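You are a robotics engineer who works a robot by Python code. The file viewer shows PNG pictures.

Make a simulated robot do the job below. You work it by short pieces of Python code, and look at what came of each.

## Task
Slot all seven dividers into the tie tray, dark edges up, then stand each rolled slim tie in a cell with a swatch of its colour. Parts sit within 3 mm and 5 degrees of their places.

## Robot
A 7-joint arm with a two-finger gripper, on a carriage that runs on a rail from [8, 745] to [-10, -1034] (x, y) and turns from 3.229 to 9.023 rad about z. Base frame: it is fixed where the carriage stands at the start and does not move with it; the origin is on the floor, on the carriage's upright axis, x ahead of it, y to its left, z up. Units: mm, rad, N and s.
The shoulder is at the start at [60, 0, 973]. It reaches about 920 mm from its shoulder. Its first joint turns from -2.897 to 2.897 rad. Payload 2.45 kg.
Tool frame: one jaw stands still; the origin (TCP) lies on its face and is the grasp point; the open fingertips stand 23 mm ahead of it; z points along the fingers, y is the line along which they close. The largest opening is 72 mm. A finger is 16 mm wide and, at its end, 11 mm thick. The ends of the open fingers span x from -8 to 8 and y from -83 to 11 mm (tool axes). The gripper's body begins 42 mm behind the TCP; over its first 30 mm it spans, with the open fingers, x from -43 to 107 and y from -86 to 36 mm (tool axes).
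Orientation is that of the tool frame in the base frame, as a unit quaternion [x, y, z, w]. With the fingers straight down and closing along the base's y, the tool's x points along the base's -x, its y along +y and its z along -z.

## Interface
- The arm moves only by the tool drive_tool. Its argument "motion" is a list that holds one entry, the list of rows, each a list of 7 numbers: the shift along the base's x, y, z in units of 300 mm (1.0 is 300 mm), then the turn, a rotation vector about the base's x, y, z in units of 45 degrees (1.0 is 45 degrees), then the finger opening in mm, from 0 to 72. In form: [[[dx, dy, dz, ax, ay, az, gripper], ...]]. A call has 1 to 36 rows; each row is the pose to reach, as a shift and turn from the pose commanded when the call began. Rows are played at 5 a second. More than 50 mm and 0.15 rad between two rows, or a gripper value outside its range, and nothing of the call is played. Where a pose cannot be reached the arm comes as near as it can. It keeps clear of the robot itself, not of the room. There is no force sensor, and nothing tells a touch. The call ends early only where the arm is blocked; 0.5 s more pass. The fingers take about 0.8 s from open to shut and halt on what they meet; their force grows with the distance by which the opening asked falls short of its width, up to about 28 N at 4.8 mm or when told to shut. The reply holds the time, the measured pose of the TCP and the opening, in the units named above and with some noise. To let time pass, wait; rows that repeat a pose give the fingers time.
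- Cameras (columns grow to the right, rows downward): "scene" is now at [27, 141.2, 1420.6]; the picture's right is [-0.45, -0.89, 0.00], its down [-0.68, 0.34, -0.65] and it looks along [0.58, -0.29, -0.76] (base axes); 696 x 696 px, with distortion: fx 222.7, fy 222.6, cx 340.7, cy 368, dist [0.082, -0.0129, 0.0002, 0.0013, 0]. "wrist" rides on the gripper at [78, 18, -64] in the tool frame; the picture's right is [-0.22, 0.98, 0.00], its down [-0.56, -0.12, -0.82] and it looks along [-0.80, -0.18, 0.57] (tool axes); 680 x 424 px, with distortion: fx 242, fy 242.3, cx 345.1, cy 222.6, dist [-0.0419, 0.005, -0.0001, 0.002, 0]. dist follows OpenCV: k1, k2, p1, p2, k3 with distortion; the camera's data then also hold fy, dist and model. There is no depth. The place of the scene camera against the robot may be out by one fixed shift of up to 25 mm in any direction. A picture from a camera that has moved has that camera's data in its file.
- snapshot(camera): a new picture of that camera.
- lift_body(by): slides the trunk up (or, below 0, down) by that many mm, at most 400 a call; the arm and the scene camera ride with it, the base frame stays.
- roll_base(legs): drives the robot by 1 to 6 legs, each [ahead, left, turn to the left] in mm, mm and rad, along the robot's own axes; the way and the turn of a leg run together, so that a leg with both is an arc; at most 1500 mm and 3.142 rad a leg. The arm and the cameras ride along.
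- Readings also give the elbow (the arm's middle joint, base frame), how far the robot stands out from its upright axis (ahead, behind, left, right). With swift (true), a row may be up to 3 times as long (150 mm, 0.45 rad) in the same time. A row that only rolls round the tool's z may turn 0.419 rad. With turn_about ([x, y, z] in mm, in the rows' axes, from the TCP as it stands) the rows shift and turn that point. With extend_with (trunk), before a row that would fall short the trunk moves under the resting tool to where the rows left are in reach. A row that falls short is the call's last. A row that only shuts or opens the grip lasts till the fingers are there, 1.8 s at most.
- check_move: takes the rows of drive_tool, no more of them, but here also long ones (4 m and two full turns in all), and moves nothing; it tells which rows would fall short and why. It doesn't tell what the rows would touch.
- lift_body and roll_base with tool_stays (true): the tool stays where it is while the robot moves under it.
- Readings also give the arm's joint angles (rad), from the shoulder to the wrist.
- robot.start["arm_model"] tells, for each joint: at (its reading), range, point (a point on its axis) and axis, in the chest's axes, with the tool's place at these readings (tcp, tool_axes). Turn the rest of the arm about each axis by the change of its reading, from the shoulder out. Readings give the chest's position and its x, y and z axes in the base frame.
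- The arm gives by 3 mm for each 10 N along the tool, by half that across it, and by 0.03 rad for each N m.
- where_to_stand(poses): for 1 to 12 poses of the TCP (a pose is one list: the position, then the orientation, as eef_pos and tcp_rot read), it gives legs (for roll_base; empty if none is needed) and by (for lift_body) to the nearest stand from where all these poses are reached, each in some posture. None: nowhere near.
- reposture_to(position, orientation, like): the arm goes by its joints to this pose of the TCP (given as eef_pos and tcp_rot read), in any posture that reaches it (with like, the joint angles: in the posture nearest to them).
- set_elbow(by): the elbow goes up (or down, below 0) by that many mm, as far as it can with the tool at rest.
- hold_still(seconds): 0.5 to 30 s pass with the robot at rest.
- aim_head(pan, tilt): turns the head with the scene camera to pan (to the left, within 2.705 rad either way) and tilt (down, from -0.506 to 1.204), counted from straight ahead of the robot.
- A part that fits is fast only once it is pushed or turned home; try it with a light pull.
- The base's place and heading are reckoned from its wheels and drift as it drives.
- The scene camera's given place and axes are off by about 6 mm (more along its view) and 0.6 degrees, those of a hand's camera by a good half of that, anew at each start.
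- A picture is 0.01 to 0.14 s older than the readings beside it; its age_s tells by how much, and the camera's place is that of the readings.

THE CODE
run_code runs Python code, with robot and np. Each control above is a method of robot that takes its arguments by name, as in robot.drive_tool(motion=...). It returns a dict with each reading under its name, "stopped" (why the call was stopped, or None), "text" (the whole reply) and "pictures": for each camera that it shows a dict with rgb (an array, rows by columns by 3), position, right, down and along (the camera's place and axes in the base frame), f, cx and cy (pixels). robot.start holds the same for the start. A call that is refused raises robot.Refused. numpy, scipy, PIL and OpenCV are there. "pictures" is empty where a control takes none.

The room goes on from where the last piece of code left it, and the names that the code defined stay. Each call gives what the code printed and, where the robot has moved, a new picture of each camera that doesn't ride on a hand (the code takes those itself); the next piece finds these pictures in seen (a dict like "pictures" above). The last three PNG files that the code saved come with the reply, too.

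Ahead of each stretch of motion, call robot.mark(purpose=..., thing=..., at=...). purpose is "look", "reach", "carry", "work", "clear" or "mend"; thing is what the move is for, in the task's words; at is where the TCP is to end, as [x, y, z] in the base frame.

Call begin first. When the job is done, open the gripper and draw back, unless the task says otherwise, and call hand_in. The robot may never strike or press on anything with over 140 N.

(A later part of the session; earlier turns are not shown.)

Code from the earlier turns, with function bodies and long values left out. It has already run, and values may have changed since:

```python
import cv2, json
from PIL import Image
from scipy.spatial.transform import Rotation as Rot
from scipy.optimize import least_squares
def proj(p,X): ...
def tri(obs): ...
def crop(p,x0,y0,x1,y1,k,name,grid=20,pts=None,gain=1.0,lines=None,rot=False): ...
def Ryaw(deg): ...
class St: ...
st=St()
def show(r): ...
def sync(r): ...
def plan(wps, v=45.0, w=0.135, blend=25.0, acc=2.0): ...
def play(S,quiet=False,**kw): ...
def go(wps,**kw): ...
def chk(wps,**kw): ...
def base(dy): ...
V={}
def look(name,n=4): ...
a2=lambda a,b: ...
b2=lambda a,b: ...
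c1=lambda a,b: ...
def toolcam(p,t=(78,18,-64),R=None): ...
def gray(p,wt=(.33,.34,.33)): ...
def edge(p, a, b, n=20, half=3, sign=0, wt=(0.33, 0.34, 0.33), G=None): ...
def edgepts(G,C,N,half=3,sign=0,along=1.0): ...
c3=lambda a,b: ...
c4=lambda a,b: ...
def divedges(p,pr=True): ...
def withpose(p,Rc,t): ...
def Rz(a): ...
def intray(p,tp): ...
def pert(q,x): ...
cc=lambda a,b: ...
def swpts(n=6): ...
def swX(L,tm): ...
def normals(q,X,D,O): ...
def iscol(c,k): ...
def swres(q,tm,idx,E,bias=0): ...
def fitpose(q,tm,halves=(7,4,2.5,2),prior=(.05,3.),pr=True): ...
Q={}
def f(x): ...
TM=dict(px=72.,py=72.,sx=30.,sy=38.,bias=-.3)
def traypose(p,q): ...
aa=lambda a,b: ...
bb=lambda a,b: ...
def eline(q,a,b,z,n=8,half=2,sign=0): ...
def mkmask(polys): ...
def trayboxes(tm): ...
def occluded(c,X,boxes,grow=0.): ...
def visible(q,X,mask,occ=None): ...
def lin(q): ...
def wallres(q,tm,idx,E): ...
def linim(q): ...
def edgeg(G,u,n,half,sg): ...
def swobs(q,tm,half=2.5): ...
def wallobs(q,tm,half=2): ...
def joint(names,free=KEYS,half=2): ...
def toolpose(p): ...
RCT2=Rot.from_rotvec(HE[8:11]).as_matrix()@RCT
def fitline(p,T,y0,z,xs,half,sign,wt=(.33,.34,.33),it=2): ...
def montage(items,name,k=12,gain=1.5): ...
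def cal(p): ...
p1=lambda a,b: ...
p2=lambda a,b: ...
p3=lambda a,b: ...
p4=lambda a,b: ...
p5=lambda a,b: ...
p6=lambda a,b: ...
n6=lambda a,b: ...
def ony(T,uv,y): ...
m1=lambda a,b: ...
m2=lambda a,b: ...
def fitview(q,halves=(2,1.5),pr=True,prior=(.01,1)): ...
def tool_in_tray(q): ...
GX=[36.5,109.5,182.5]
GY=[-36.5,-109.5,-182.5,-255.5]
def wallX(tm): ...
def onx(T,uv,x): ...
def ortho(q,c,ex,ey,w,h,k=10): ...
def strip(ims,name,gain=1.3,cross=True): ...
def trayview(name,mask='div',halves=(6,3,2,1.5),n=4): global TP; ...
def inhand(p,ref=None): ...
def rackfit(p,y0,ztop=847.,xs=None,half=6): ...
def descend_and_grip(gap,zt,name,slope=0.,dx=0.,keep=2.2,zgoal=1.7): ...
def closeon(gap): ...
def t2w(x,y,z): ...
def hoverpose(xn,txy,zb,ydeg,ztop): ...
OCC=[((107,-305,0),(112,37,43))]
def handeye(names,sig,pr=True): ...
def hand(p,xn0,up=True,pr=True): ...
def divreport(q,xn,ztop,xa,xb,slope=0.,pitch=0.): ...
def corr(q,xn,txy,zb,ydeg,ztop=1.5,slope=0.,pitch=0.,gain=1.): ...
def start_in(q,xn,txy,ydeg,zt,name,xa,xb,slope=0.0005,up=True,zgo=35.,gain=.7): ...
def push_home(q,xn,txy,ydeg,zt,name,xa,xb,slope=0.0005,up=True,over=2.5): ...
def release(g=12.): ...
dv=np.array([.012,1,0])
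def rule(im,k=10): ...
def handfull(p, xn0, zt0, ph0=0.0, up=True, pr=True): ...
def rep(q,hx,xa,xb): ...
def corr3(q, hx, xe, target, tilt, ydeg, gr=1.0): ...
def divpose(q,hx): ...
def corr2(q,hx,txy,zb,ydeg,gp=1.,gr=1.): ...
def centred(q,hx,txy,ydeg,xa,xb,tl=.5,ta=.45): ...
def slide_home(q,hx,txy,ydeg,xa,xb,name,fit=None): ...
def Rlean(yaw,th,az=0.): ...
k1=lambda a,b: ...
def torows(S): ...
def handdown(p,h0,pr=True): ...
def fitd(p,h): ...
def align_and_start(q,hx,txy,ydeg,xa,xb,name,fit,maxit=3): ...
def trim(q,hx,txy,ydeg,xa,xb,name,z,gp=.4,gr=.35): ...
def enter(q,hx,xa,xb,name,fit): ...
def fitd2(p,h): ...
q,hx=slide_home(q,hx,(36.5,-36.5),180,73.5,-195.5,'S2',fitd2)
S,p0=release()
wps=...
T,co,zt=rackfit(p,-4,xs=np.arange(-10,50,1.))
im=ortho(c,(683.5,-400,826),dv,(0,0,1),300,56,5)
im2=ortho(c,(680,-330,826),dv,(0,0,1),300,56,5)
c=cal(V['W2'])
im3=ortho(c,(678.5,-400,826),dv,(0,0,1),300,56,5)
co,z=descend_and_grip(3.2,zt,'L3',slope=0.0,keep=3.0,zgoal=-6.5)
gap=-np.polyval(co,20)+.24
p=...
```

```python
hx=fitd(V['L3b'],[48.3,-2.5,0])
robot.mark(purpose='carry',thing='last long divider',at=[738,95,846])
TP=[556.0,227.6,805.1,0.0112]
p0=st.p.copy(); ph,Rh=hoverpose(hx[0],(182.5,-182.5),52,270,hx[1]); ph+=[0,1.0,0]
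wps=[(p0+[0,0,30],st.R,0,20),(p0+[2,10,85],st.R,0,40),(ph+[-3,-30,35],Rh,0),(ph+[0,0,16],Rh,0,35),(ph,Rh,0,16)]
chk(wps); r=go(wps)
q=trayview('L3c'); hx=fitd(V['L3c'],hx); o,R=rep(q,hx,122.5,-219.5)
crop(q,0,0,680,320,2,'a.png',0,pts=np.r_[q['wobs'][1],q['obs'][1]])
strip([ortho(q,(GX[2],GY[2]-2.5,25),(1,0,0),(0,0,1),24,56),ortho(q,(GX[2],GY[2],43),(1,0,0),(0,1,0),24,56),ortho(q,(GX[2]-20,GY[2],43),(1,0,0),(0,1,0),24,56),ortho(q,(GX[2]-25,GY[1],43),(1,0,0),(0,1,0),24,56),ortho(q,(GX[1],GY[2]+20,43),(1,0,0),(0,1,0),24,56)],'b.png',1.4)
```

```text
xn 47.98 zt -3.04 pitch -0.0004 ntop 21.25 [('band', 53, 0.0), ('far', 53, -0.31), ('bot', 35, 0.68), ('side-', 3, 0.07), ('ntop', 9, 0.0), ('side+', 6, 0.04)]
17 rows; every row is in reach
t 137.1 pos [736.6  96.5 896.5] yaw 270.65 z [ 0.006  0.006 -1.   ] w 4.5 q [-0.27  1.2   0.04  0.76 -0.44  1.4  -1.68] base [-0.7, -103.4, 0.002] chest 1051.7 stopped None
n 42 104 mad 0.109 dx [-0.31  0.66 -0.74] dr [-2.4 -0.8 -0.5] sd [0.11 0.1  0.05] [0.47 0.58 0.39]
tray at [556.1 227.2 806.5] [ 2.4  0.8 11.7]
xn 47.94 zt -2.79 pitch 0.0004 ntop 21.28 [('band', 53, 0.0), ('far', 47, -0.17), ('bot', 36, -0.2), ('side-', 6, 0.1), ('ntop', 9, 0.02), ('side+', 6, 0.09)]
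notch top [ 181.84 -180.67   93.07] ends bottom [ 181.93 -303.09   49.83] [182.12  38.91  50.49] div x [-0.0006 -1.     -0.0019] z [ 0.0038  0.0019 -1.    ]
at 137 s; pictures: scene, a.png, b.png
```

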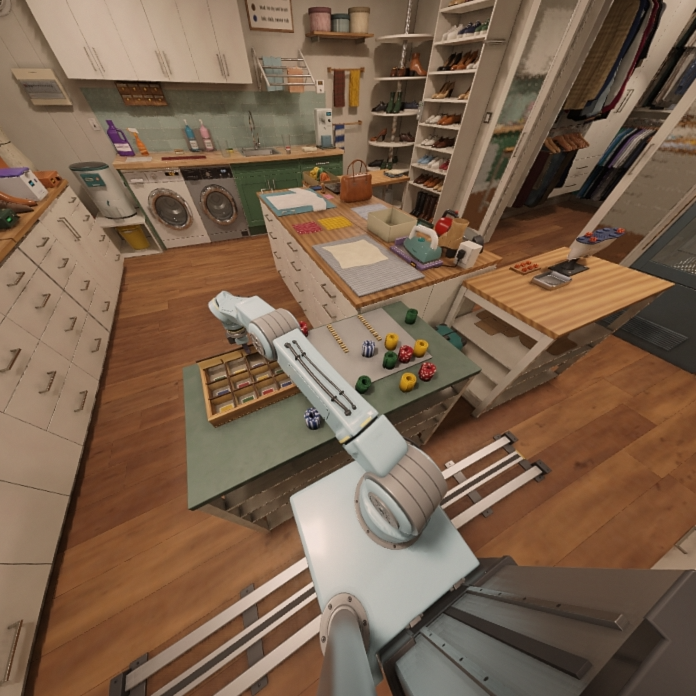

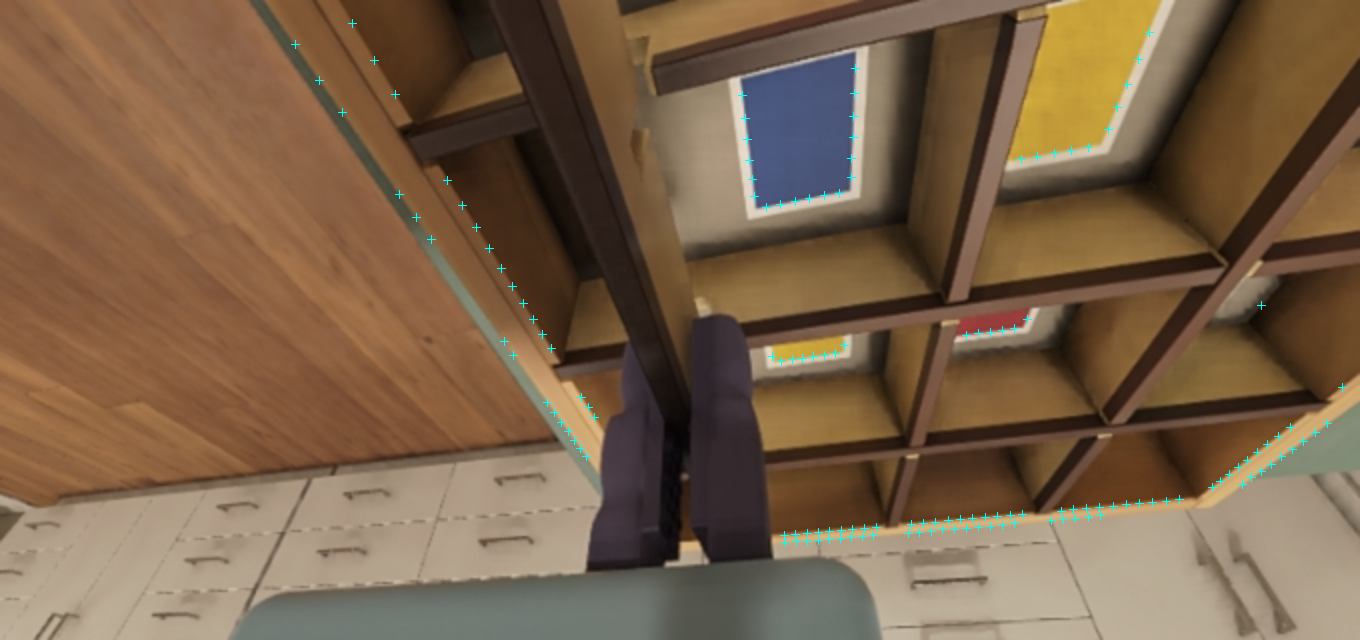

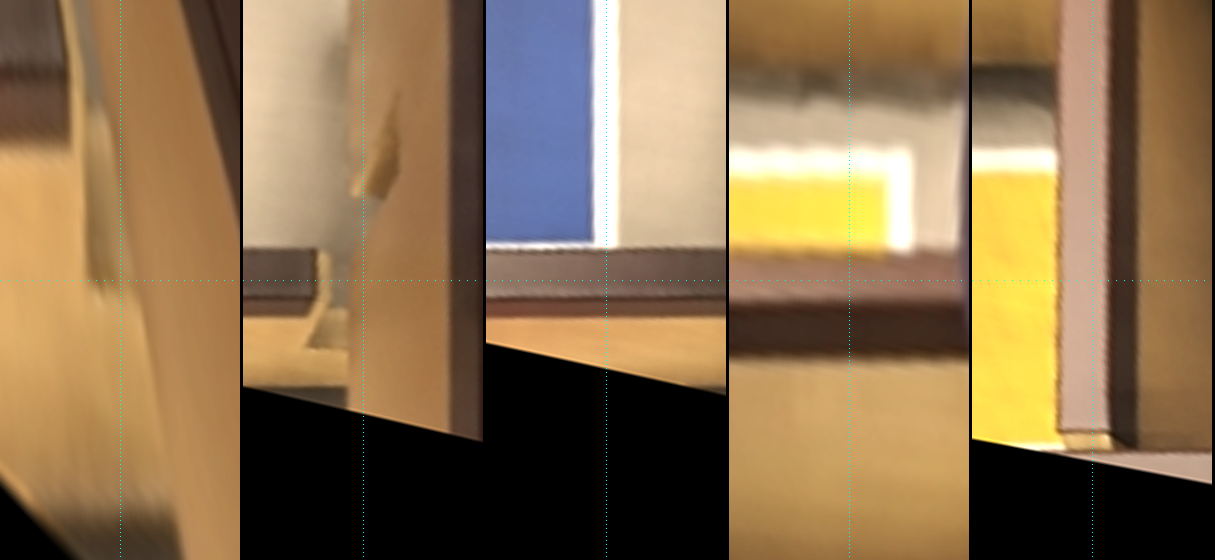

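```python
PLACED=[('L',0),('L',1),('S',0),('S',1),('S',2),('S',3)]
def divfeat(q):
    c=q['position']; X=[];D=[];O=[];ID=[];SG=[];NN=[]
    for k,(t,i) in enumerate(PLACED):
        if t=='L': ctr=GX[i]; ax=0; ts=[y for y in np.arange(-296,30,5.) if min(abs(y-g) for g in GY)>8]
        else: ctr=GY[i]; ax=1; ts=[x for x in np.arange(-28,224,5.) if min(abs(x-g) for g in GX)>8]
        s=np.sign(c[ax]-ctr); e=np.eye(3)
        for tt in ts:
            P=np.zeros(3);P[1-ax]=tt
            if abs(c[ax]-ctr)>12:
                X.append(P+e[ax]*(ctr+s*2.74)+[0,0,36.8]);D.append(e[1-ax]);O.append([0,0,-1.]);ID.append(k);SG.append(1);NN.append(e[ax])
            X.append(P+e[ax]*(ctr-s*2.7)+[0,0,42.8]);D.append(e[1-ax]);O.append(-s*e[ax]);ID.append(k);SG.append(0);NN.append(e[ax])
    return [np.array(a) for a in (X,D,O,ID,SG,NN)]
def shrink(boxes,m): return [(np.array(lo)+[m,m,0],np.array(hi)-[m,m,m]) for lo,hi in boxes]
def fitview2(q,halves=(2,1.5),pr=True,extra=[]):
    q0=dict(q); nd=len(PLACED); x=np.zeros(6+nd); ty=wallX(TM)[3]
    for h in halves:
        q=pert(q0,x); so=swobs(q,TM,h); wo=wallobs(q,TM,h); t=ty[wo[0],1]
        X,D,O,ID,SG,NN=divfeat(q); ok=visible(q,X,q.get('mask','div'),occ=extra)&~occluded(q['position'],X,OCC[:nd]+trayboxes(TM))
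        X,D,O,ID,SG,NN=[a[ok] for a in (X,D,O,ID,SG,NN)]
        u,n=normals(q,X+NN*x[6+ID][:,None],D,O); G=gray(q,(.4,.5,.1)); E=[];A=[]
        for k in range(len(X)):
            e,a=edgeg(G,u[k:k+1],n[k:k+1],h,SG[k]); E.append(e[0]);A.append(a[0])
        E=np.array(E);ok=np.array(A)>.09; X,D,O,ID,SG,NN,E,n=[a[ok] for a in (X,D,O,ID,SG,NN,E,n)]
        def f(x):
            q=pert(q0,x); o=[x[:3]*.01,x[3:6],x[6:]*1.2]
            if len(so[0]): o.append(swres(q,TM,*so,TM['bias']))
            if len(t): o.append((wallres(q,TM,*wo)-TM['wb']*np.array([1,-1,1])[t])*np.array([.5,1,.7])[t])
            o.append(((E-proj(q,X+NN*x[6+ID][:,None]))*n).sum(1)*np.where(SG==1,.8,.4))
            return np.concatenate(o)
        r=least_squares(f,x,loss='cauchy',f_scale=.2,x_scale=[1,1,1,.005,.005,.005]+[1]*nd); x=r.x
    q=pert(q0,x); q['obs']=so;q['wobs']=wo;q['dobs']=E
    if pr: print('n',len(so[0]),len(t),len(E),'mad %.3f'%np.median(abs(r.fun)),'dx',x[:3].round(2),'dr',(x[3:6]*1e3).round(1),'div offs',x[6:].round(2))
    return q
q=fitview2(Q['L3c']); rep(q,hx,122.5,-219.5)
res=wallres(q,TM,*q['wobs']); ty=wallX(TM)[3][q['wobs'][0]]
print([(w,t,int(((ty==(w,t)).all(1)).sum()),round(float(np.median(res[(ty==(w,t)).all(1)])),2)) for w in range(4) for t in range(3) if (ty==(w,t)).all(1).sum()>2])
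fitview2(Q['S2h']); 
crop(q,0,0,680,320,2,'a.png',0,pts=q['dobs'])
Q['L3c']=q
```

```text
n 42 105 212 mad 0.103 dx [ 0.25  0.05 -0.23] dr [0.6 0.5 1.2] div offs [-0.66 -0.62  0.    0.15  0.66  0.  ]
notch top [ 182.01 -180.56   92.85] ends bottom [ 182.23 -302.95   49.54] [182.    39.05  50.41] div x [ 0.0007 -1.     -0.0026] z [ 0.0033  0.0026 -1.    ]
[(0, 1, 10, -0.0), (0, 2, 9, 0.0), (1, 1, 16, -0.12), (1, 2, 15, -0.16), (3, 1, 29, 0.14), (3, 2, 25, -0.55)]
n 21 85 144 mad 0.081 dx [-0.02 -0.03 -0.02] dr [ 0.5 -0.4 -0.5] div offs [ 0.13  0.03 -0.   -0.61  0.   -0.09]
at 137 s; pictures: a.png
```

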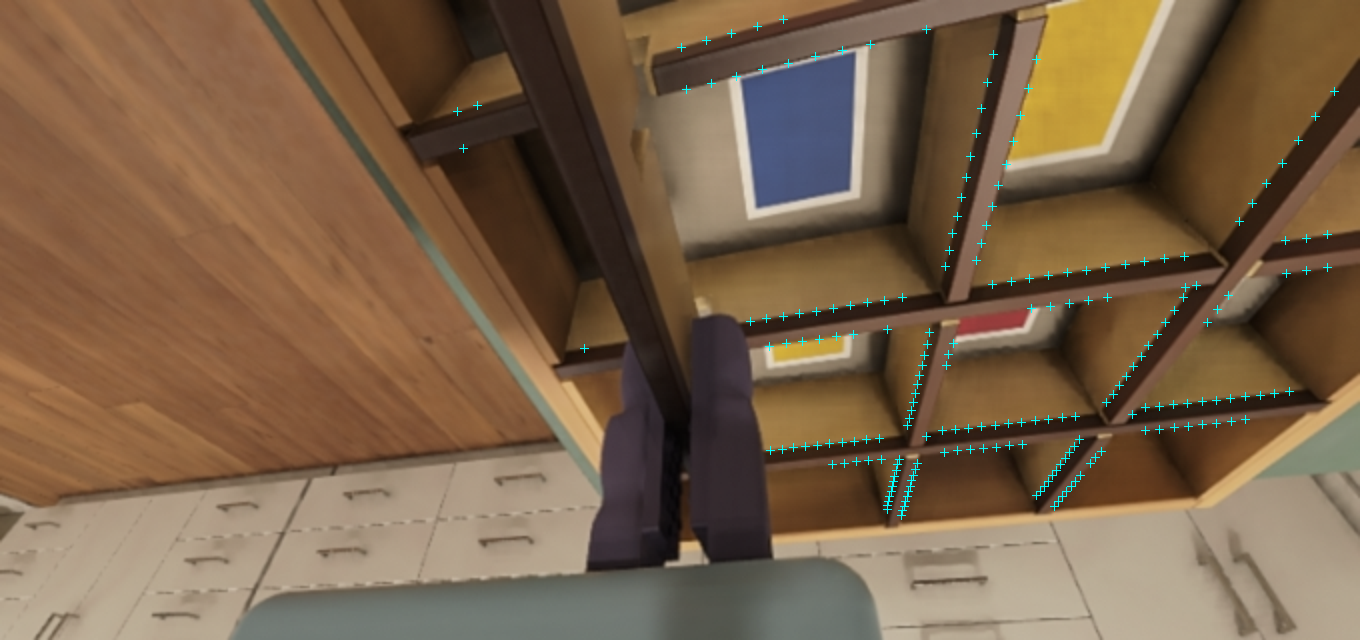

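```python
def trayview2(name):
    q=trayview(name); q=fitview2(q); Q[name]=q; return q
tx=(182.5,-182.5)
robot.mark(purpose='work',thing='last long divider',at=[738,94,846])
r=go([(st.p+[0.25,-1.5,-3.5],st.R,0,2.)],acc=1)
q=trayview2('L3d'); o,R=rep(q,hx,122.5,-219.5); ok=centred(q,hx,tx,270,122.5,-219.5,.5,.4)
```

```text
t 137.9 pos [737.9  96.3 893.6] yaw 270.73 z [ 0.007  0.007 -1.   ] w 4.5 q [-0.27  1.2   0.04  0.77 -0.43  1.38 -1.68] base [-0.7, -103.4, 0.002] chest 1051.7 stopped None
n 43 101 mad 0.089 dx [-1.15  0.88  0.74] dr [-2.5 -1.6 -1. ] sd [0.1  0.08 0.05] [0.37 0.5  0.37]
tray at [556.7 226.9 805.1] [ 2.5  1.6 12.2]
n 43 102 211 mad 0.101 dx [ 0.2   0.02 -0.19] dr [0.7 0.4 1. ] div offs [-0.67 -0.67  0.01  0.15  0.63  0.  ]
notch top [ 181.54 -181.86   90.48] ends bottom [ 181.81 -304.24   47.14] [181.53  37.76  48.09] div x [ 0.0008 -1.     -0.0028] z [ 0.0039  0.0028 -1.    ]
along/across/height at ends [[-0.76, 0.69, 47.1], [-0.76, 0.97, 48.1]] False
at 138 s; pictures: scene
```

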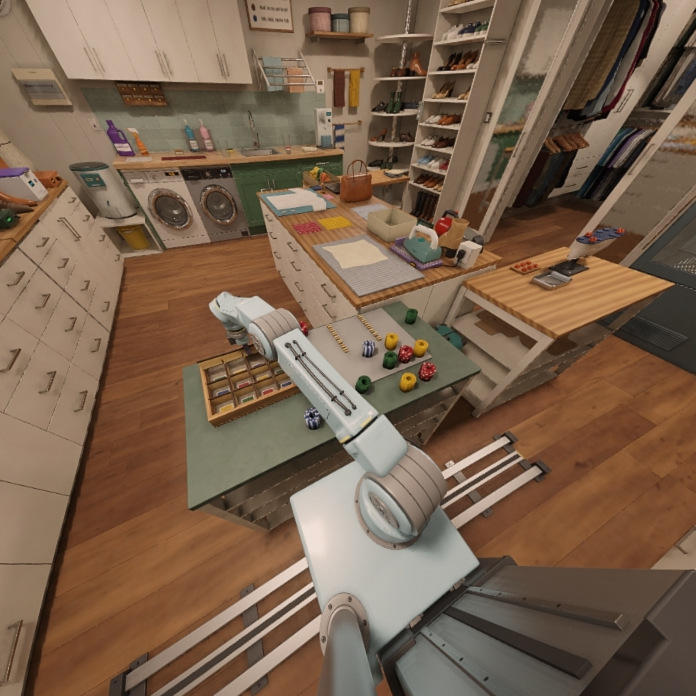

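```python
tx=(182.3,-182.4)
r=go([(st.p+[0.5,-0.5,-2.6],st.R,0,2.)],acc=1)
q=trayview2('L3e'); o,R=rep(q,hx,122.5,-219.5); ok=centred(q,hx,tx,270,122.5,-219.5,.5,.42)
if ok:
    q,hx,ok=enter(q,hx,122.5,-219.5,'L3f',fitd2); print(ok)
```

```text
t 138.8 pos [738.5  94.4 891.6] yaw 270.65 z [ 0.006  0.006 -1.   ] w 4.5 q [-0.27  1.2   0.04  0.77 -0.43  1.38 -1.68] base [-0.7, -103.4, 0.002] chest 1051.7 stopped None
n 40 97 mad 0.068 dx [-1.08  0.91  0.04] dr [-0.5  0.5 -0.8] sd [0.09 0.07 0.04] [0.36 0.47 0.38]
tray at [557.  226.7 805.1] [ 0.5 -0.5 12. ]
n 40 97 214 mad 0.102 dx [ 0.16  0.02 -0.14] dr [0.5 0.3 0.8] div offs [-0.72 -0.7   0.05  0.16  0.56  0.  ]
notch top [ 182.19 -183.56   87.45] ends bottom [ 182.36 -305.93   44.1 ] [182.37  36.07  45.09] div x [-0.     -1.     -0.0029] z [ 0.004   0.0029 -1.    ]
along/across/height at ends [[1.03, -0.06, 44.1], [1.03, -0.07, 45.1]] False
at 139 s; pictures: scene
```

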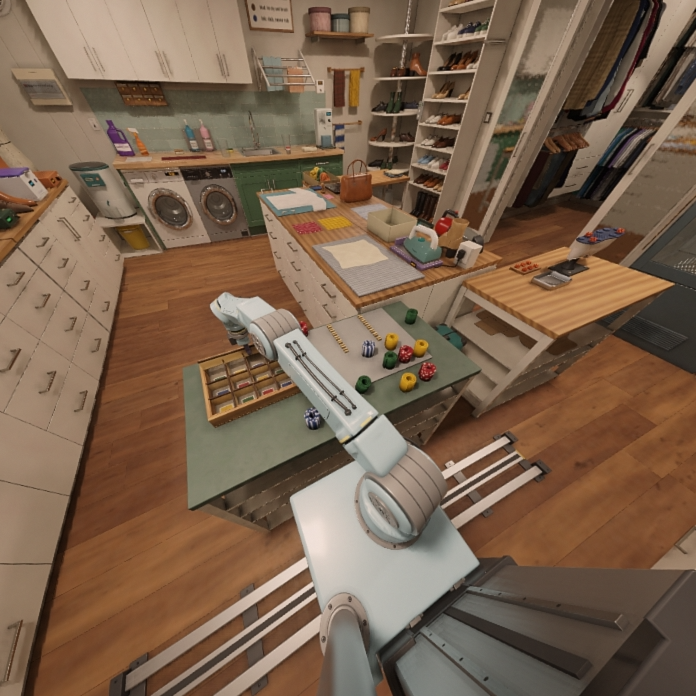

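```python
tx=(182.3,-182.7)
r=go([(st.p+[0,0.3,0],st.R,0,2.)],acc=1)
q=trayview2('L3e2'); o,R=rep(q,hx,122.5,-219.5); ok=centred(q,hx,tx,270,122.5,-219.5,.55,.5)
if ok:
    q,hx,ok=enter(q,hx,122.5,-219.5,'L3f',fitd2); print(ok)
```

```text
t 139.3 pos [738.5  94.5 891.7] yaw 270.65 z [ 0.006  0.006 -1.   ] w 4.5 q [-0.27  1.2   0.04  0.77 -0.43  1.38 -1.68] base [-0.7, -103.4, 0.002] chest 1051.7 stopped None
n 40 97 mad 0.070 dx [-0.94  0.82  0.01] dr [-0.4  0.6 -0.8] sd [0.09 0.08 0.05] [0.35 0.47 0.38]
tray at [556.9 226.7 805.1] [ 0.4 -0.6 12. ]
n 40 98 213 mad 0.098 dx [ 0.15  0.01 -0.14] dr [0.5 0.3 0.8] div offs [-0.71 -0.68  0.04  0.16  0.57  0.  ]
notch top [ 182.23 -183.55   87.52] ends bottom [ 182.41 -305.92   44.16] [182.4   36.08  45.16] div x [ 0.     -1.     -0.0029] z [ 0.0042  0.0029 -1.    ]
along/across/height at ends [[0.72, -0.11, 44.2], [0.72, -0.1, 45.2]] False
at 139 s; pictures: scene
```

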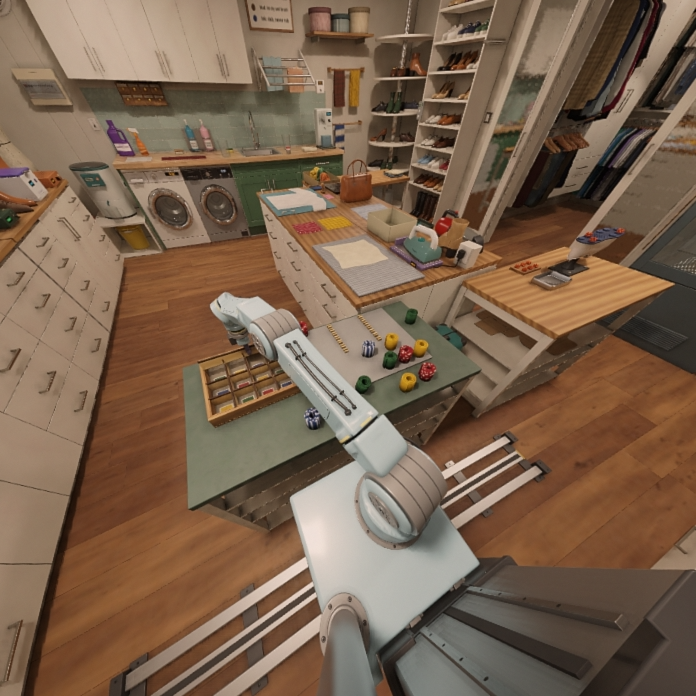

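```python
r=go([(st.p+[0,0.45,0],st.R,0,2.)],acc=1)
q=trayview2('L3e3'); o,R=rep(q,hx,122.5,-219.5); ok=centred(q,hx,tx,270,122.5,-219.5,.6,.55)
if ok:
    q,hx,ok=enter(q,hx,122.5,-219.5,'L3f',fitd2); print(ok)
```

```text
t 139.9 pos [738.4  96.4 891.3] yaw 270.65 z [ 0.006  0.006 -1.   ] w 4.5 q [-0.27  1.21  0.04  0.76 -0.44  1.39 -1.68] base [-0.7, -103.4, 0.002] chest 1051.7 stopped None
n 40 99 mad 0.063 dx [-0.37  1.41 -0.14] dr [ 0.2 -0.2  0.2] sd [0.08 0.07 0.04] [0.3  0.41 0.37]
tray at [556.4 226.2 805.2] [-0.2  0.2 11. ]
n 40 99 205 mad 0.090 dx [ 0.17  0.03 -0.16] dr [0.5 0.3 1. ] div offs [-0.7  -0.69  0.02  0.15  0.58  0.  ]
notch top [ 182.71 -182.62   87.75] ends bottom [ 182.86 -304.98   44.37] [182.9   37.01  45.44] div x [-0.0001 -1.     -0.0031] z [ 0.0039  0.0031 -1.    ]
along/across/height at ends [[-0.22, -0.56, 44.4], [-0.21, -0.6, 45.4]] True
t 141.1 pos [739.   94.5 883.9] yaw 270.81 z [-0.     0.011 -1.   ] w 4.5 q [-0.26  1.22  0.05  0.75 -0.43  1.38 -1.68] base [-0.7, -103.5, 0.002] chest 1051.7 stopped None
n 25 84 mad 0.106 dx [-2.56  0.69  0.34] dr [-1.1  0.5 -0.5] sd [0.12 0.09 0.05] [0.51 0.68 0.44]
tray at [558.5 227.  804.9] [ 1.1 -0.5 11.7]
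xn 48.28 zt -1.96 pitch 0.0210 ntop 21.30 [('band', 52, -0.01), ('far', 36, -0.13), ('bot', 37, -0.2), ('side-', 6, -0.03), ('ntop', 9, -0.03), ('side+', 6, 0.01)]
notch top [ 182.71 -183.36   79.4 ] ends bottom [ 182.61 -304.6    32.95] [182.87  37.26  42.63] div x [-0.0008 -0.9996 -0.0283] z [-0.0003  0.0283 -0.9996]
False
at 141 s; pictures: scene
```

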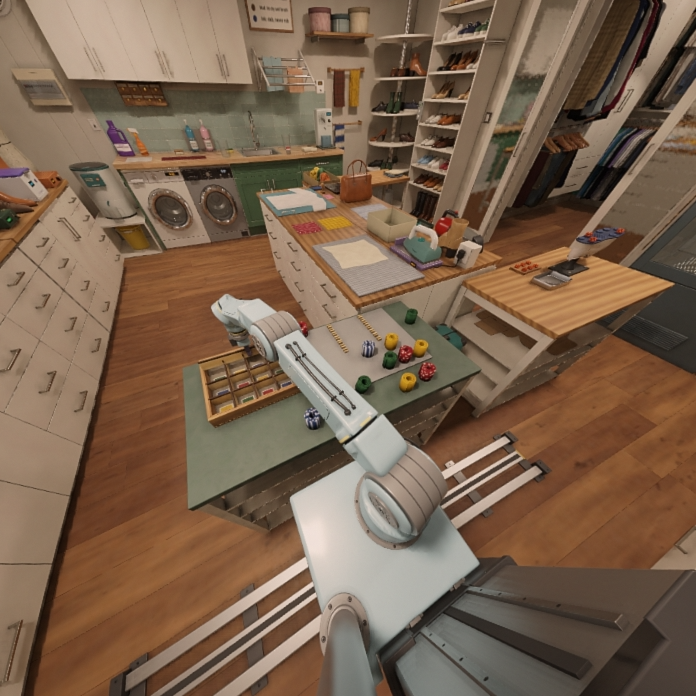

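```python
robot.mark(purpose='mend',thing='last long divider',at=[738,94,886])
q=fitview2(Q['L3f']); rep(q,hx,122.5,-219.5)
Rg=Rot.from_rotvec([-0.02,0,0]).as_matrix()@st.R
r=go([(st.p+[-1.0,-0.1,2.6],Rg,0,1.2)],acc=1,w=.01)
q=trayview2('L3f2'); hx=fitd2(V['L3f2'],hx); o,R=rep(q,hx,122.5,-219.5)
```

```text
n 25 84 197 mad 0.093 dx [ 0.27  0.12 -0.15] dr [-0.1  1.   0.9] div offs [-0.66 -0.69  0.28  0.7   0.68  0.  ]
notch top [ 182.89 -183.23   79.23] ends bottom [ 182.85 -304.47   32.79] [182.8   37.39  42.45] div x [ 0.0002 -0.9996 -0.0282] z [-0.0014  0.0282 -0.9996]
t 142.2 pos [737.9  94.  885.6] yaw 270.65 z [-0.003 -0.014 -1.   ] w 4.5 q [-0.28  1.22  0.03  0.75 -0.45  1.4  -1.67] base [-0.7, -103.4, 0.002] chest 1051.6 stopped None
n 38 83 mad 0.072 dx [-1.45  1.55  0.3 ] dr [-2.5 -0.4  0.4] sd [0.1  0.08 0.04] [0.38 0.52 0.37]
tray at [557.5 226.5 805.4] [ 2.5  0.4 10.8]
n 38 83 216 mad 0.100 dx [ 0.11 -0.   -0.13] dr [0.6 0.1 1. ] div offs [-0.68 -0.66 -0.03  0.18  0.61  0.  ]
xn 48.32 zt -1.45 pitch 0.0315 ntop 21.25 [('band', 52, 0.01), ('far', 33, -0.09), ('bot', 34, -0.19), ('side-', 4, -0.08), ('ntop', 8, 0.01), ('side+', 6, -0.24)]
notch top [ 182.2  -183.6    81.21] ends bottom [ 182.05 -305.58   36.75] [182.21  36.39  40.82] div x [-0.0005 -0.9999 -0.0119] z [-0.0022  0.0119 -0.9999]
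at 142 s; pictures: scene
```

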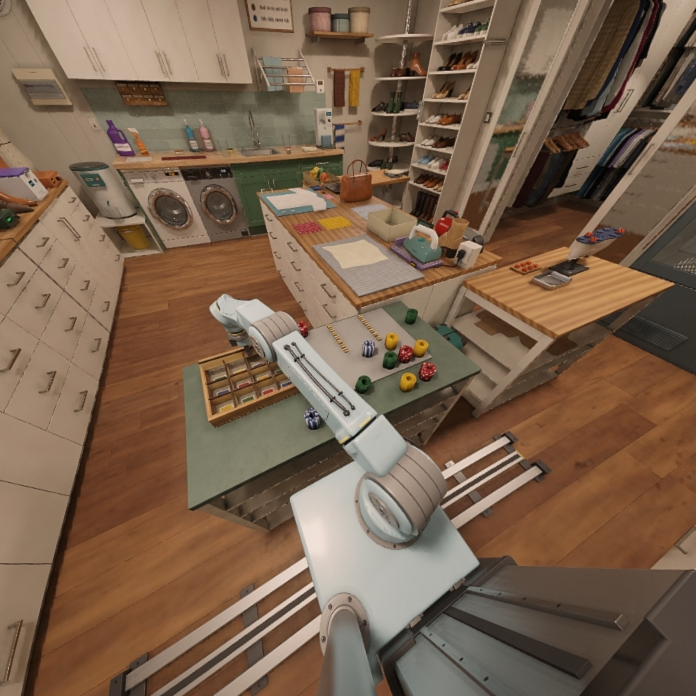

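```python
robot.mark(purpose='work',thing='last long divider',at=[738,94,846])
Rg=Rot.from_rotvec([-0.008,0,0]).as_matrix()@st.R
r=go([(st.p+[0,0.4,-6],Rg,0,2.)],acc=1,w=.01)
q=trayview2('L3f3'); hx=fitd2(V['L3f3'],hx); o,R=rep(q,hx,122.5,-219.5)
ok=max((o+R@[x,0,43])[2] for x in (122.5,-219.5))<38.5; print(ok)
if ok: q,hx=slide_home(q,hx,(182.3,-182.6),270,122.5,-219.5,'L3',fitd2)
```

```text
t 143.3 pos [736.7  95.3 879.6] yaw 270.73 z [-0.003 -0.025 -1.   ] w 4.5 q [-0.28  1.23  0.03  0.74 -0.45  1.4  -1.67] base [-0.7, -103.4, 0.002] chest 1051.7 stopped None
n 25 81 mad 0.097 dx [-0.87  1.92 -0.03] dr [-1.6 -3.7 -0.2] sd [0.11 0.08 0.05] [0.48 0.63 0.41]
tray at [556.3 225.9 806.1] [ 1.6  3.7 11.4]
n 25 81 214 mad 0.105 dx [ 0.2   0.01 -0.16] dr [0.4 0.6 0.5] div offs [-0.64 -0.69 -0.02  0.16  0.61  0.  ]
xn 48.59 zt -1.63 pitch 0.0276 ntop 21.30 [('band', 52, -0.0), ('far', 27, -0.1), ('bot', 33, -0.17), ('side-', 5, 0.25), ('ntop', 9, 0.0), ('side+', 6, 0.18)]
notch top [ 181.77 -183.45   76.8 ] ends bottom [ 181.55 -305.93   33.75] [181.67  36.07  33.9 ] div x [-0.0003 -1.     -0.0004] z [-0.0039  0.0004 -1.    ]
True
err [  0.69   0.83 -11.83] turn mrad [-0.4 -3.9  0.3]
t 144.3 pos [738.9  95.9 867.1] yaw 270.64 z [ 0.004 -0.03  -1.   ] w 4.5 q [-0.28  1.25  0.03  0.74 -0.45  1.37 -1.65] base [-0.7, -103.5, 0.002] chest 1051.7 stopped None
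n 24 74 mad 0.102 dx [-1.17  1.59  0.8 ] dr [-0.9 -1.4 -1. ] sd [0.1  0.08 0.04] [0.49 0.62 0.44]
tray at [556.8 226.  804.7] [ 0.9  1.4 12.2]
xn 48.47 zt -1.66 pitch 0.0283 ntop 21.13 [('band', 53, -0.01), ('far', 27, -0.22), ('bot', 33, -0.27), ('side-', 1, 0.0), ('ntop', 9, 0.0), ('side+', 6, -0.0)]
notch top [ 182.34 -182.42   64.06] ends bottom [ 182.31 -305.02   21.34] [182.71  36.98  20.56] div x [-0.0012 -1.      0.0023] z [ 0.0027 -0.0023 -1.    ]
err [ -0.21  -0.08 -24.95] turn mrad [2.3 2.7 1.2]
t 145.7 pos [736.8  95.3 846.9] yaw 270.64 z [ 0.006 -0.028 -1.   ] w 4.5 q [-0.28  1.28  0.03  0.75 -0.44  1.32 -1.64] base [-0.7, -103.4, 0.002] chest 1051.7 stopped None
n 19 65 mad 0.088 dx [-1.57  0.72  0.09] dr [-2.4 -0.7 -0.5] sd [0.08 0.07 0.03] [0.4  0.51 0.54]
tray at [557.4 227.1 805.6] [ 2.4  0.7 11.7]
xn 47.92 zt -1.74 pitch 0.0306 ntop 20.80 [('band', 49, 0.01), ('far', 35, -0.23), ('bot', 20, -0.08), ('side-', 1, -0.0)]
notch top [ 181.55 -182.73   43.4 ] ends bottom [ 181.65 -305.29    0.59] [181.92  36.71   0.07] div x [-0.0008 -1.      0.0015] z [ 0.0046 -0.0015 -1.    ]
at 146 s; pictures: scene, a.png
```

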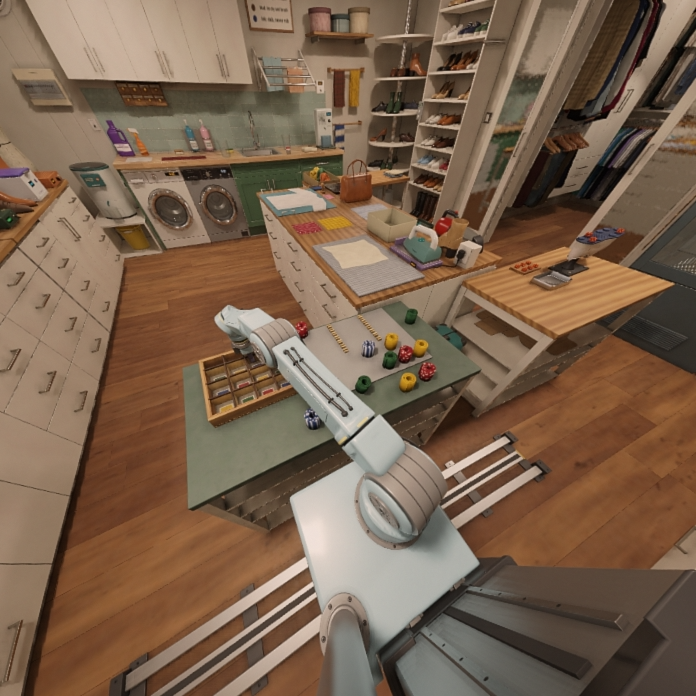

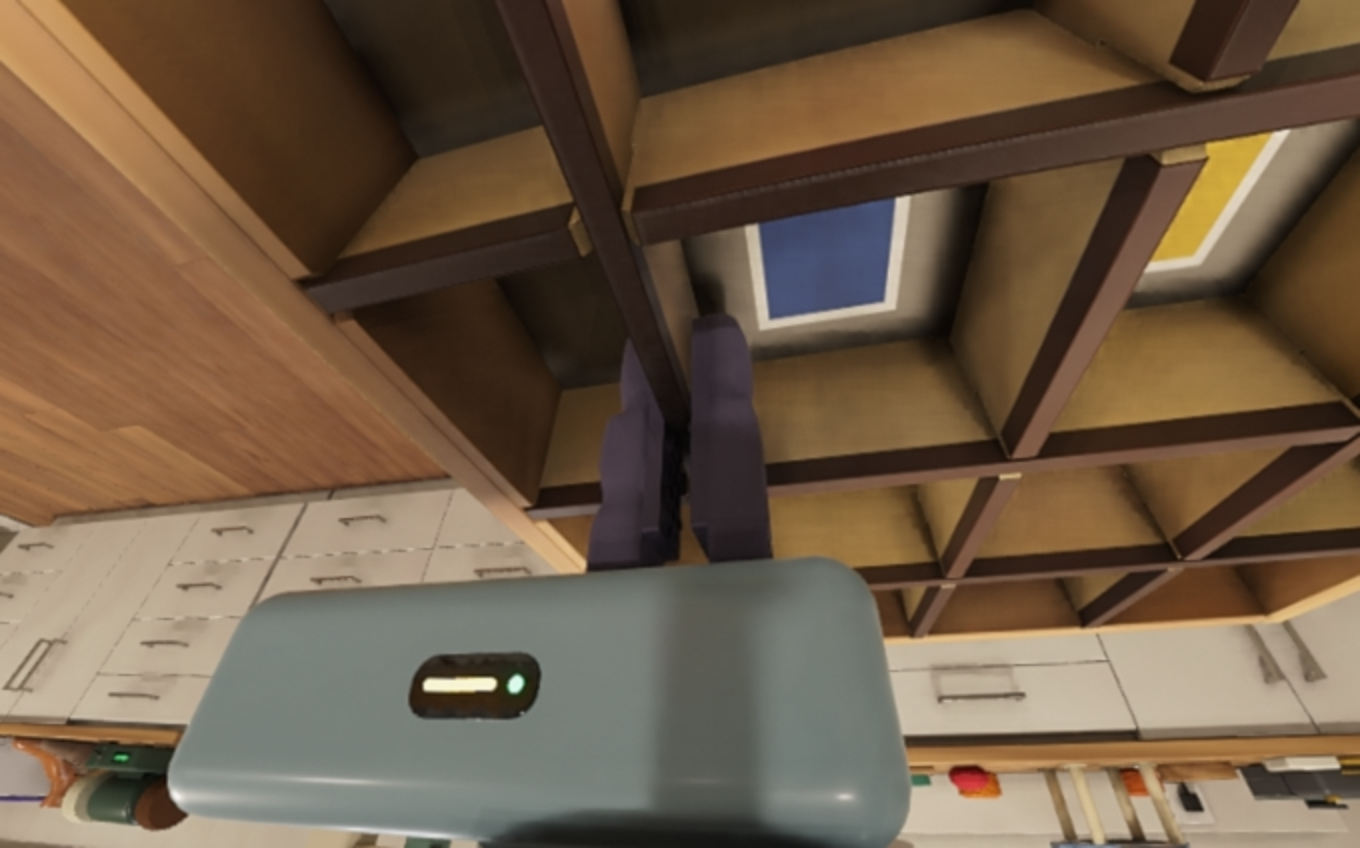

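```python
PLACED.append(('L',2))
OCC[:]=[((34,-305,0),(39,37,43)),((107,-305,0),(112,37,43))]+[((-37,y-2.5,0),(232,y+2.5,43)) for y in GY]+[((180,-305,0),(185,37,43))]
CW=np.array([82.7,19.0,-64])
def calw(p):
    pt,Rt=toolpose(p); return withpose(p,Rt@RCT2,pt+Rt@CW)
print(tri([(calw(V['W3']),(884/2,306/2)),(calw(V['X3']),(1027/2,277/2)),(calw(V['X6']),(1163/2,275/2)),(calw(V['W4']),(962/2,471/2)),(calw(V['X1']),(256/2,398/2))]))
def top(c,xy,z,w=70,k=4):
    im=ortho(c,(xy[0],xy[1],z),(0,-1,0),(1,0,0),w,w,k).copy(); return im
rows=[]
for z in (856,860,864):
    ims=[top(calw(V[k]),(566,-358),z) for k in ['W2','W3','W4','X3','X1']]
    for im in ims: cv2.circle(im,(140,140),96,(0,255,255),1); cv2.circle(im,(140,140),2,(0,255,255),1)
    rows.append(np.concatenate(ims,1))
Image.fromarray(np.concatenate(rows)).save('a.png')
c=calw(V['W3']); d=np.array([566,-358,0])-c['position']; d[2]=0; d/=np.linalg.norm(d)
```

```text
(array([ 563.54583589, -357.78819233,  861.98497315]), [0.3, 0.5, 0.8, 0.3, 0.7])
at 146 s; pictures: a.png
```

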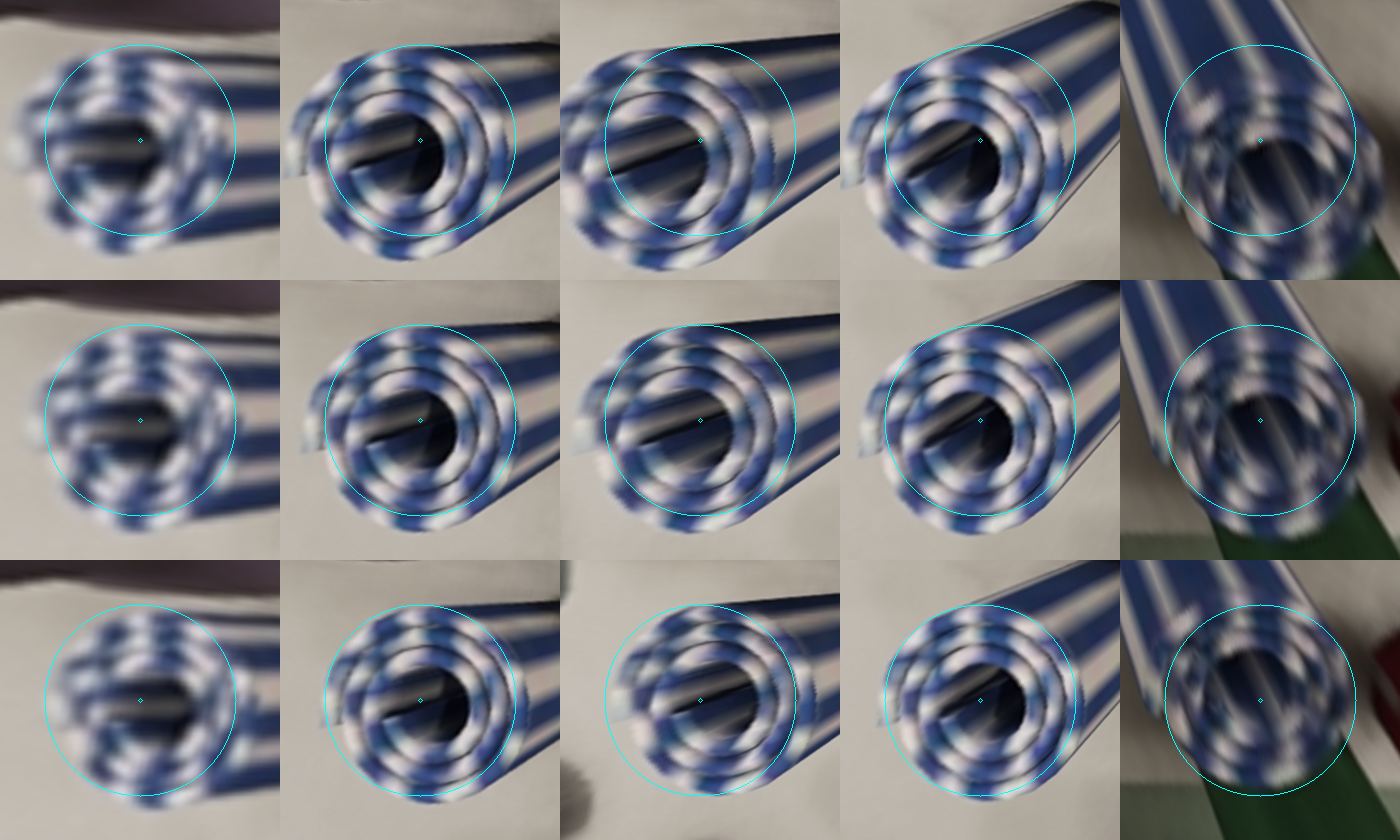

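```python
TIES={'B1':(376,-30,858.5),'B2':(466,-141,861.5),'G1':(408,-245,858.5),'B3':(564.5,-358,861.5),'G2':(476,-402,861.5),'R2':(468,-474,861.5),'Y2':(465,-548,861.5),'Y3':(556,-470,861.5),'Y1':(346,-397,858.5),'R1':(352,-492,858.5),'G3':(655,-650,858.5),'R3':(803,-154,858.5)}
def bestviews(t,n=4):
    out=[]
    for k,p in V.items():
        c=calw(p); X=np.array([t]+[(t[0]+a,t[1]+b,t[2]) for a,b in[(26,0),(-26,0),(0,26),(0,-26)]],float)
        if visible(c,X,'any' if k in('W0','W1') or k[0]=='X' else 'div',occ=[]).sum()>=4:
            d=np.array(t)-c['position']; out.append((np.linalg.norm(d)**2/abs(d[2]),k))
    return [k for _,k in sorted(out)]
for k,t in TIES.items(): print(k,bestviews(t)[:12])
def tiepanel(items,name,k=3,w=80):
    rows=[]
    for nm,views in items:
        t=TIES[nm]; ims=[]
        for v in views:
            im=np.clip(top(calw(V[v]),t,t[2],w,k)*1.25,0,255).astype(np.uint8); c=w*k//2
            cv2.circle(im,(c,c),int(25.5*k),(0,255,255),1); cv2.circle(im,(c,c),2,(0,255,255),1); cv2.putText(im,nm+' '+v,(2,12),0,.45,(255,255,0)); ims.append(im)
        rows.append(np.concatenate(ims,0))
    Image.fromarray(np.concatenate(rows,1)).save(name)
tiepanel([('B1',['W0','W1','W7']),('B2',['W0','W1','W2']),('G1',['W0','W2','W3']),('G2',['W1','W2','X1']),('R2',['W0','W1','W2']),('Y2',['W0','W1','W2'])],'a.png')
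tiepanel([('Y3',['W1','W2','X1']),('Y1',['W0','W1','W2']),('R1',['W0','W1','W2']),('G3',['W0','W1','W1']),('R3',['W1','W6','S2c']),('R3',['W0','W7','S1c'])],'b.png')
```

```text
B1 ['W0', 'W7', 'W8', 'W9', 'W2', 'W3', 'X2', 'X3', 'X6', 'X5', 'W5', 'W4']
B2 ['W0', 'W1', 'W7', 'W3', 'W2', 'X3', 'X2', 'X6', 'X5', 'W5', 'W4', 'L3b']
G1 ['W0', 'W1', 'W3', 'W2']
B3 ['W3', 'X3', 'W5', 'W4', 'X6', 'L2b', 'L2a', 'X1', 'W2', 'S1a', 'S1b', 'W0']
G2 ['W2', 'W1', 'X1', 'S1a', 'S1b']
R2 ['W2', 'W1', 'X4', 'S4b', 'S4a']
Y2 []
Y3 ['W2', 'W1']
Y1 ['W0', 'W1', 'W2']
R1 ['W0', 'W1', 'X1', 'X4', 'S1a', 'S1b']
G3 []
R3 ['S3c', 'W6', 'W7', 'S3h', 'S3g', 'S3i', 'W8', 'S1c', 'W9', 'S1d', 'S2c', 'W0']
at 146 s; pictures: a.png, b.png
```

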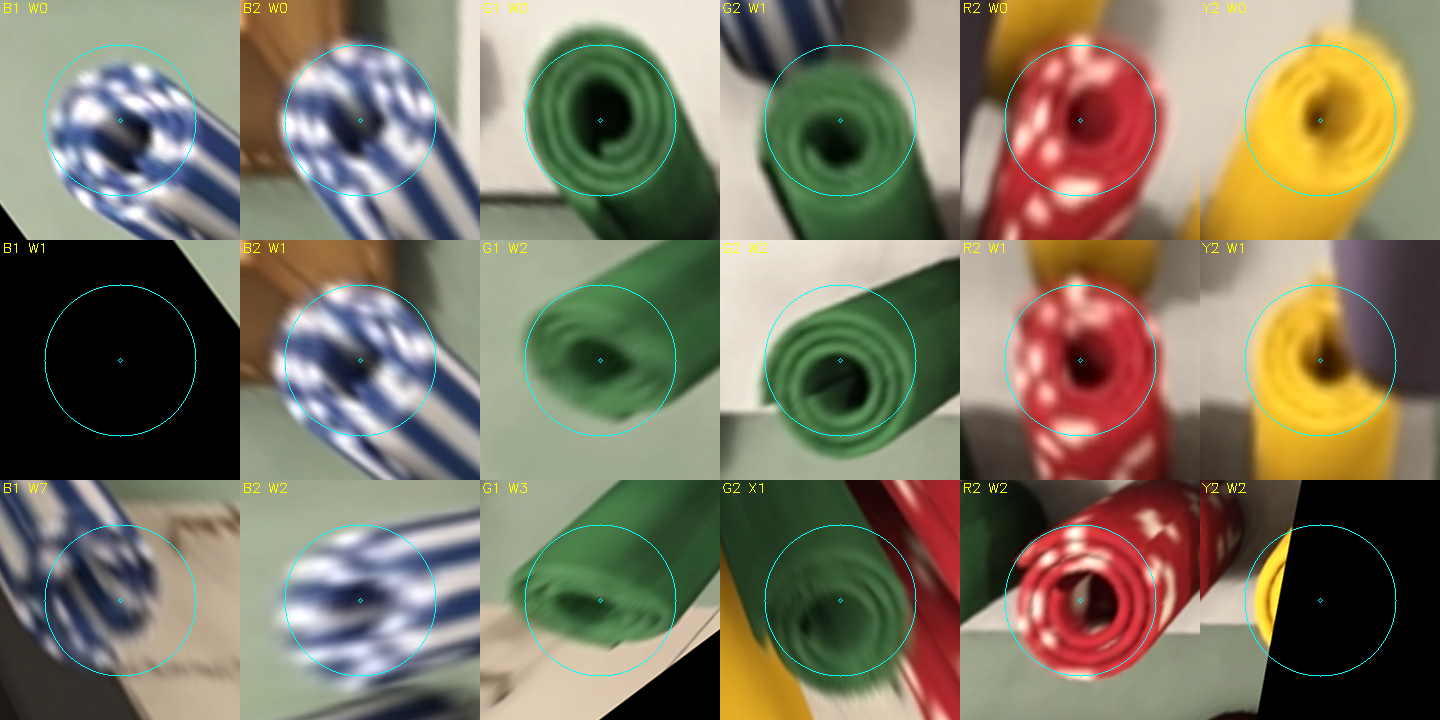

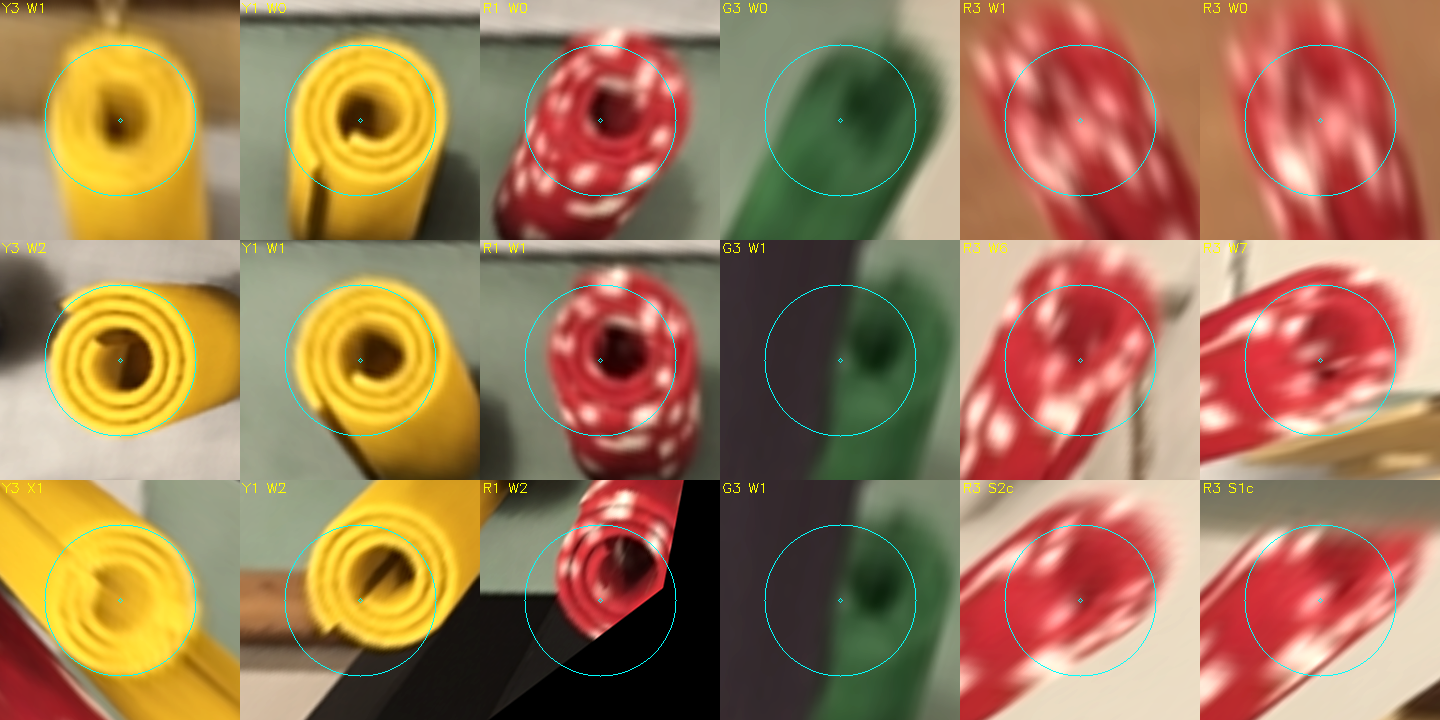

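```python
TIES={'B1':(375.5,-27,854.5),'B2':(466,-139,861.5),'G1':(411,-245,857),'B3':(564,-358,861.5),'G2':(469,-401,861.5),'R2':(465.5,-475,861.5),'Y2':(467,-551,861.5),'Y3':(556,-469.5,861.5),'Y1':(349,-400.5,854.5),'R1':(356,-498,854.5),'G3':(668,-664,854.5),'R3':(807,-153,861.5)}
TH=57.5;TR=25.
def outline(c,ctr,axis,r=TR,h=TH,n=72):
    axis=np.array(axis,float); e1=np.cross(axis,[.3,.9,0]); e1/=np.linalg.norm(e1); e2=np.cross(axis,e1)
    a=np.linspace(0,2*np.pi,n,endpoint=False); ring=r*(np.cos(a)[:,None]*e1+np.sin(a)[:,None]*e2)
    return np.r_[ctr+ring,ctr+ring+h*axis]
def hull(c,ctr,axis,r=TR,h=TH):
    u=proj(c,outline(c,np.array(ctr,float),axis,r,h)).astype(np.float32); return cv2.convexHull(u)[:,0,:].astype(float)
def drawtie(c,ctr,axis,name,box=None,k=3,pts=None,gain=1.25):
    H=hull(c,ctr,axis); topc=proj(c,outline(c,np.array(ctr,float),axis)[:72])
    if box is None:
        lo=np.clip(H.min(0)-35,0,[600,350]).astype(int); hi=np.clip(H.max(0)+35,50,[680,424]).astype(int); box=(lo[0],lo[1],hi[0],hi[1])
    crop(c,*box,k,name,20,lines=[list(H)+[H[0]],list(topc)+[topc[0]]],pts=pts,gain=gain)
robot.mark(purpose='clear',thing='last long divider',at=[736,95,893])
S,p0=release(); play(S,quiet=True)
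def pickpose(t,yaw,gap=4.,depth=14.):
    R=Ryaw(yaw); return np.array([t[0],t[1],t[2]+23-depth])+R[:,1]*(TR+gap),R
pk,Rk=pickpose(TIES['R3'],270)
robot.mark(purpose='reach',thing='far red tie',at=[float(a) for a in pk])
wps=[(p0+[0,0,45],st.R,12,25),(p0+[2,-20,82],Rk,30),(pk+[-3,30,62],Rk,64),(pk+[0,0,45],Rk,64,30)]
chk(wps); r=go(wps)
p=look('R3a'); c=calw(p); drawtie(c,TIES['R3'],(0,0,-1),'b.png',k=5)
Image.fromarray(p['rgb']).resize((1360,848),Image.BICUBIC).save('a.png')
```

```text
11 rows; every row is in reach
t 149.3 pos [ 778.2 -152.2  914.6] yaw 270.00 z [ 0.  0. -1.] w 63.8 q [ 0.08  1.25  0.04  0.58 -0.5   1.56 -2.09] base [-0.7, -103.4, 0.002] chest 1051.7 stopped None
at 149 s; pictures: scene, b.png, a.png
```

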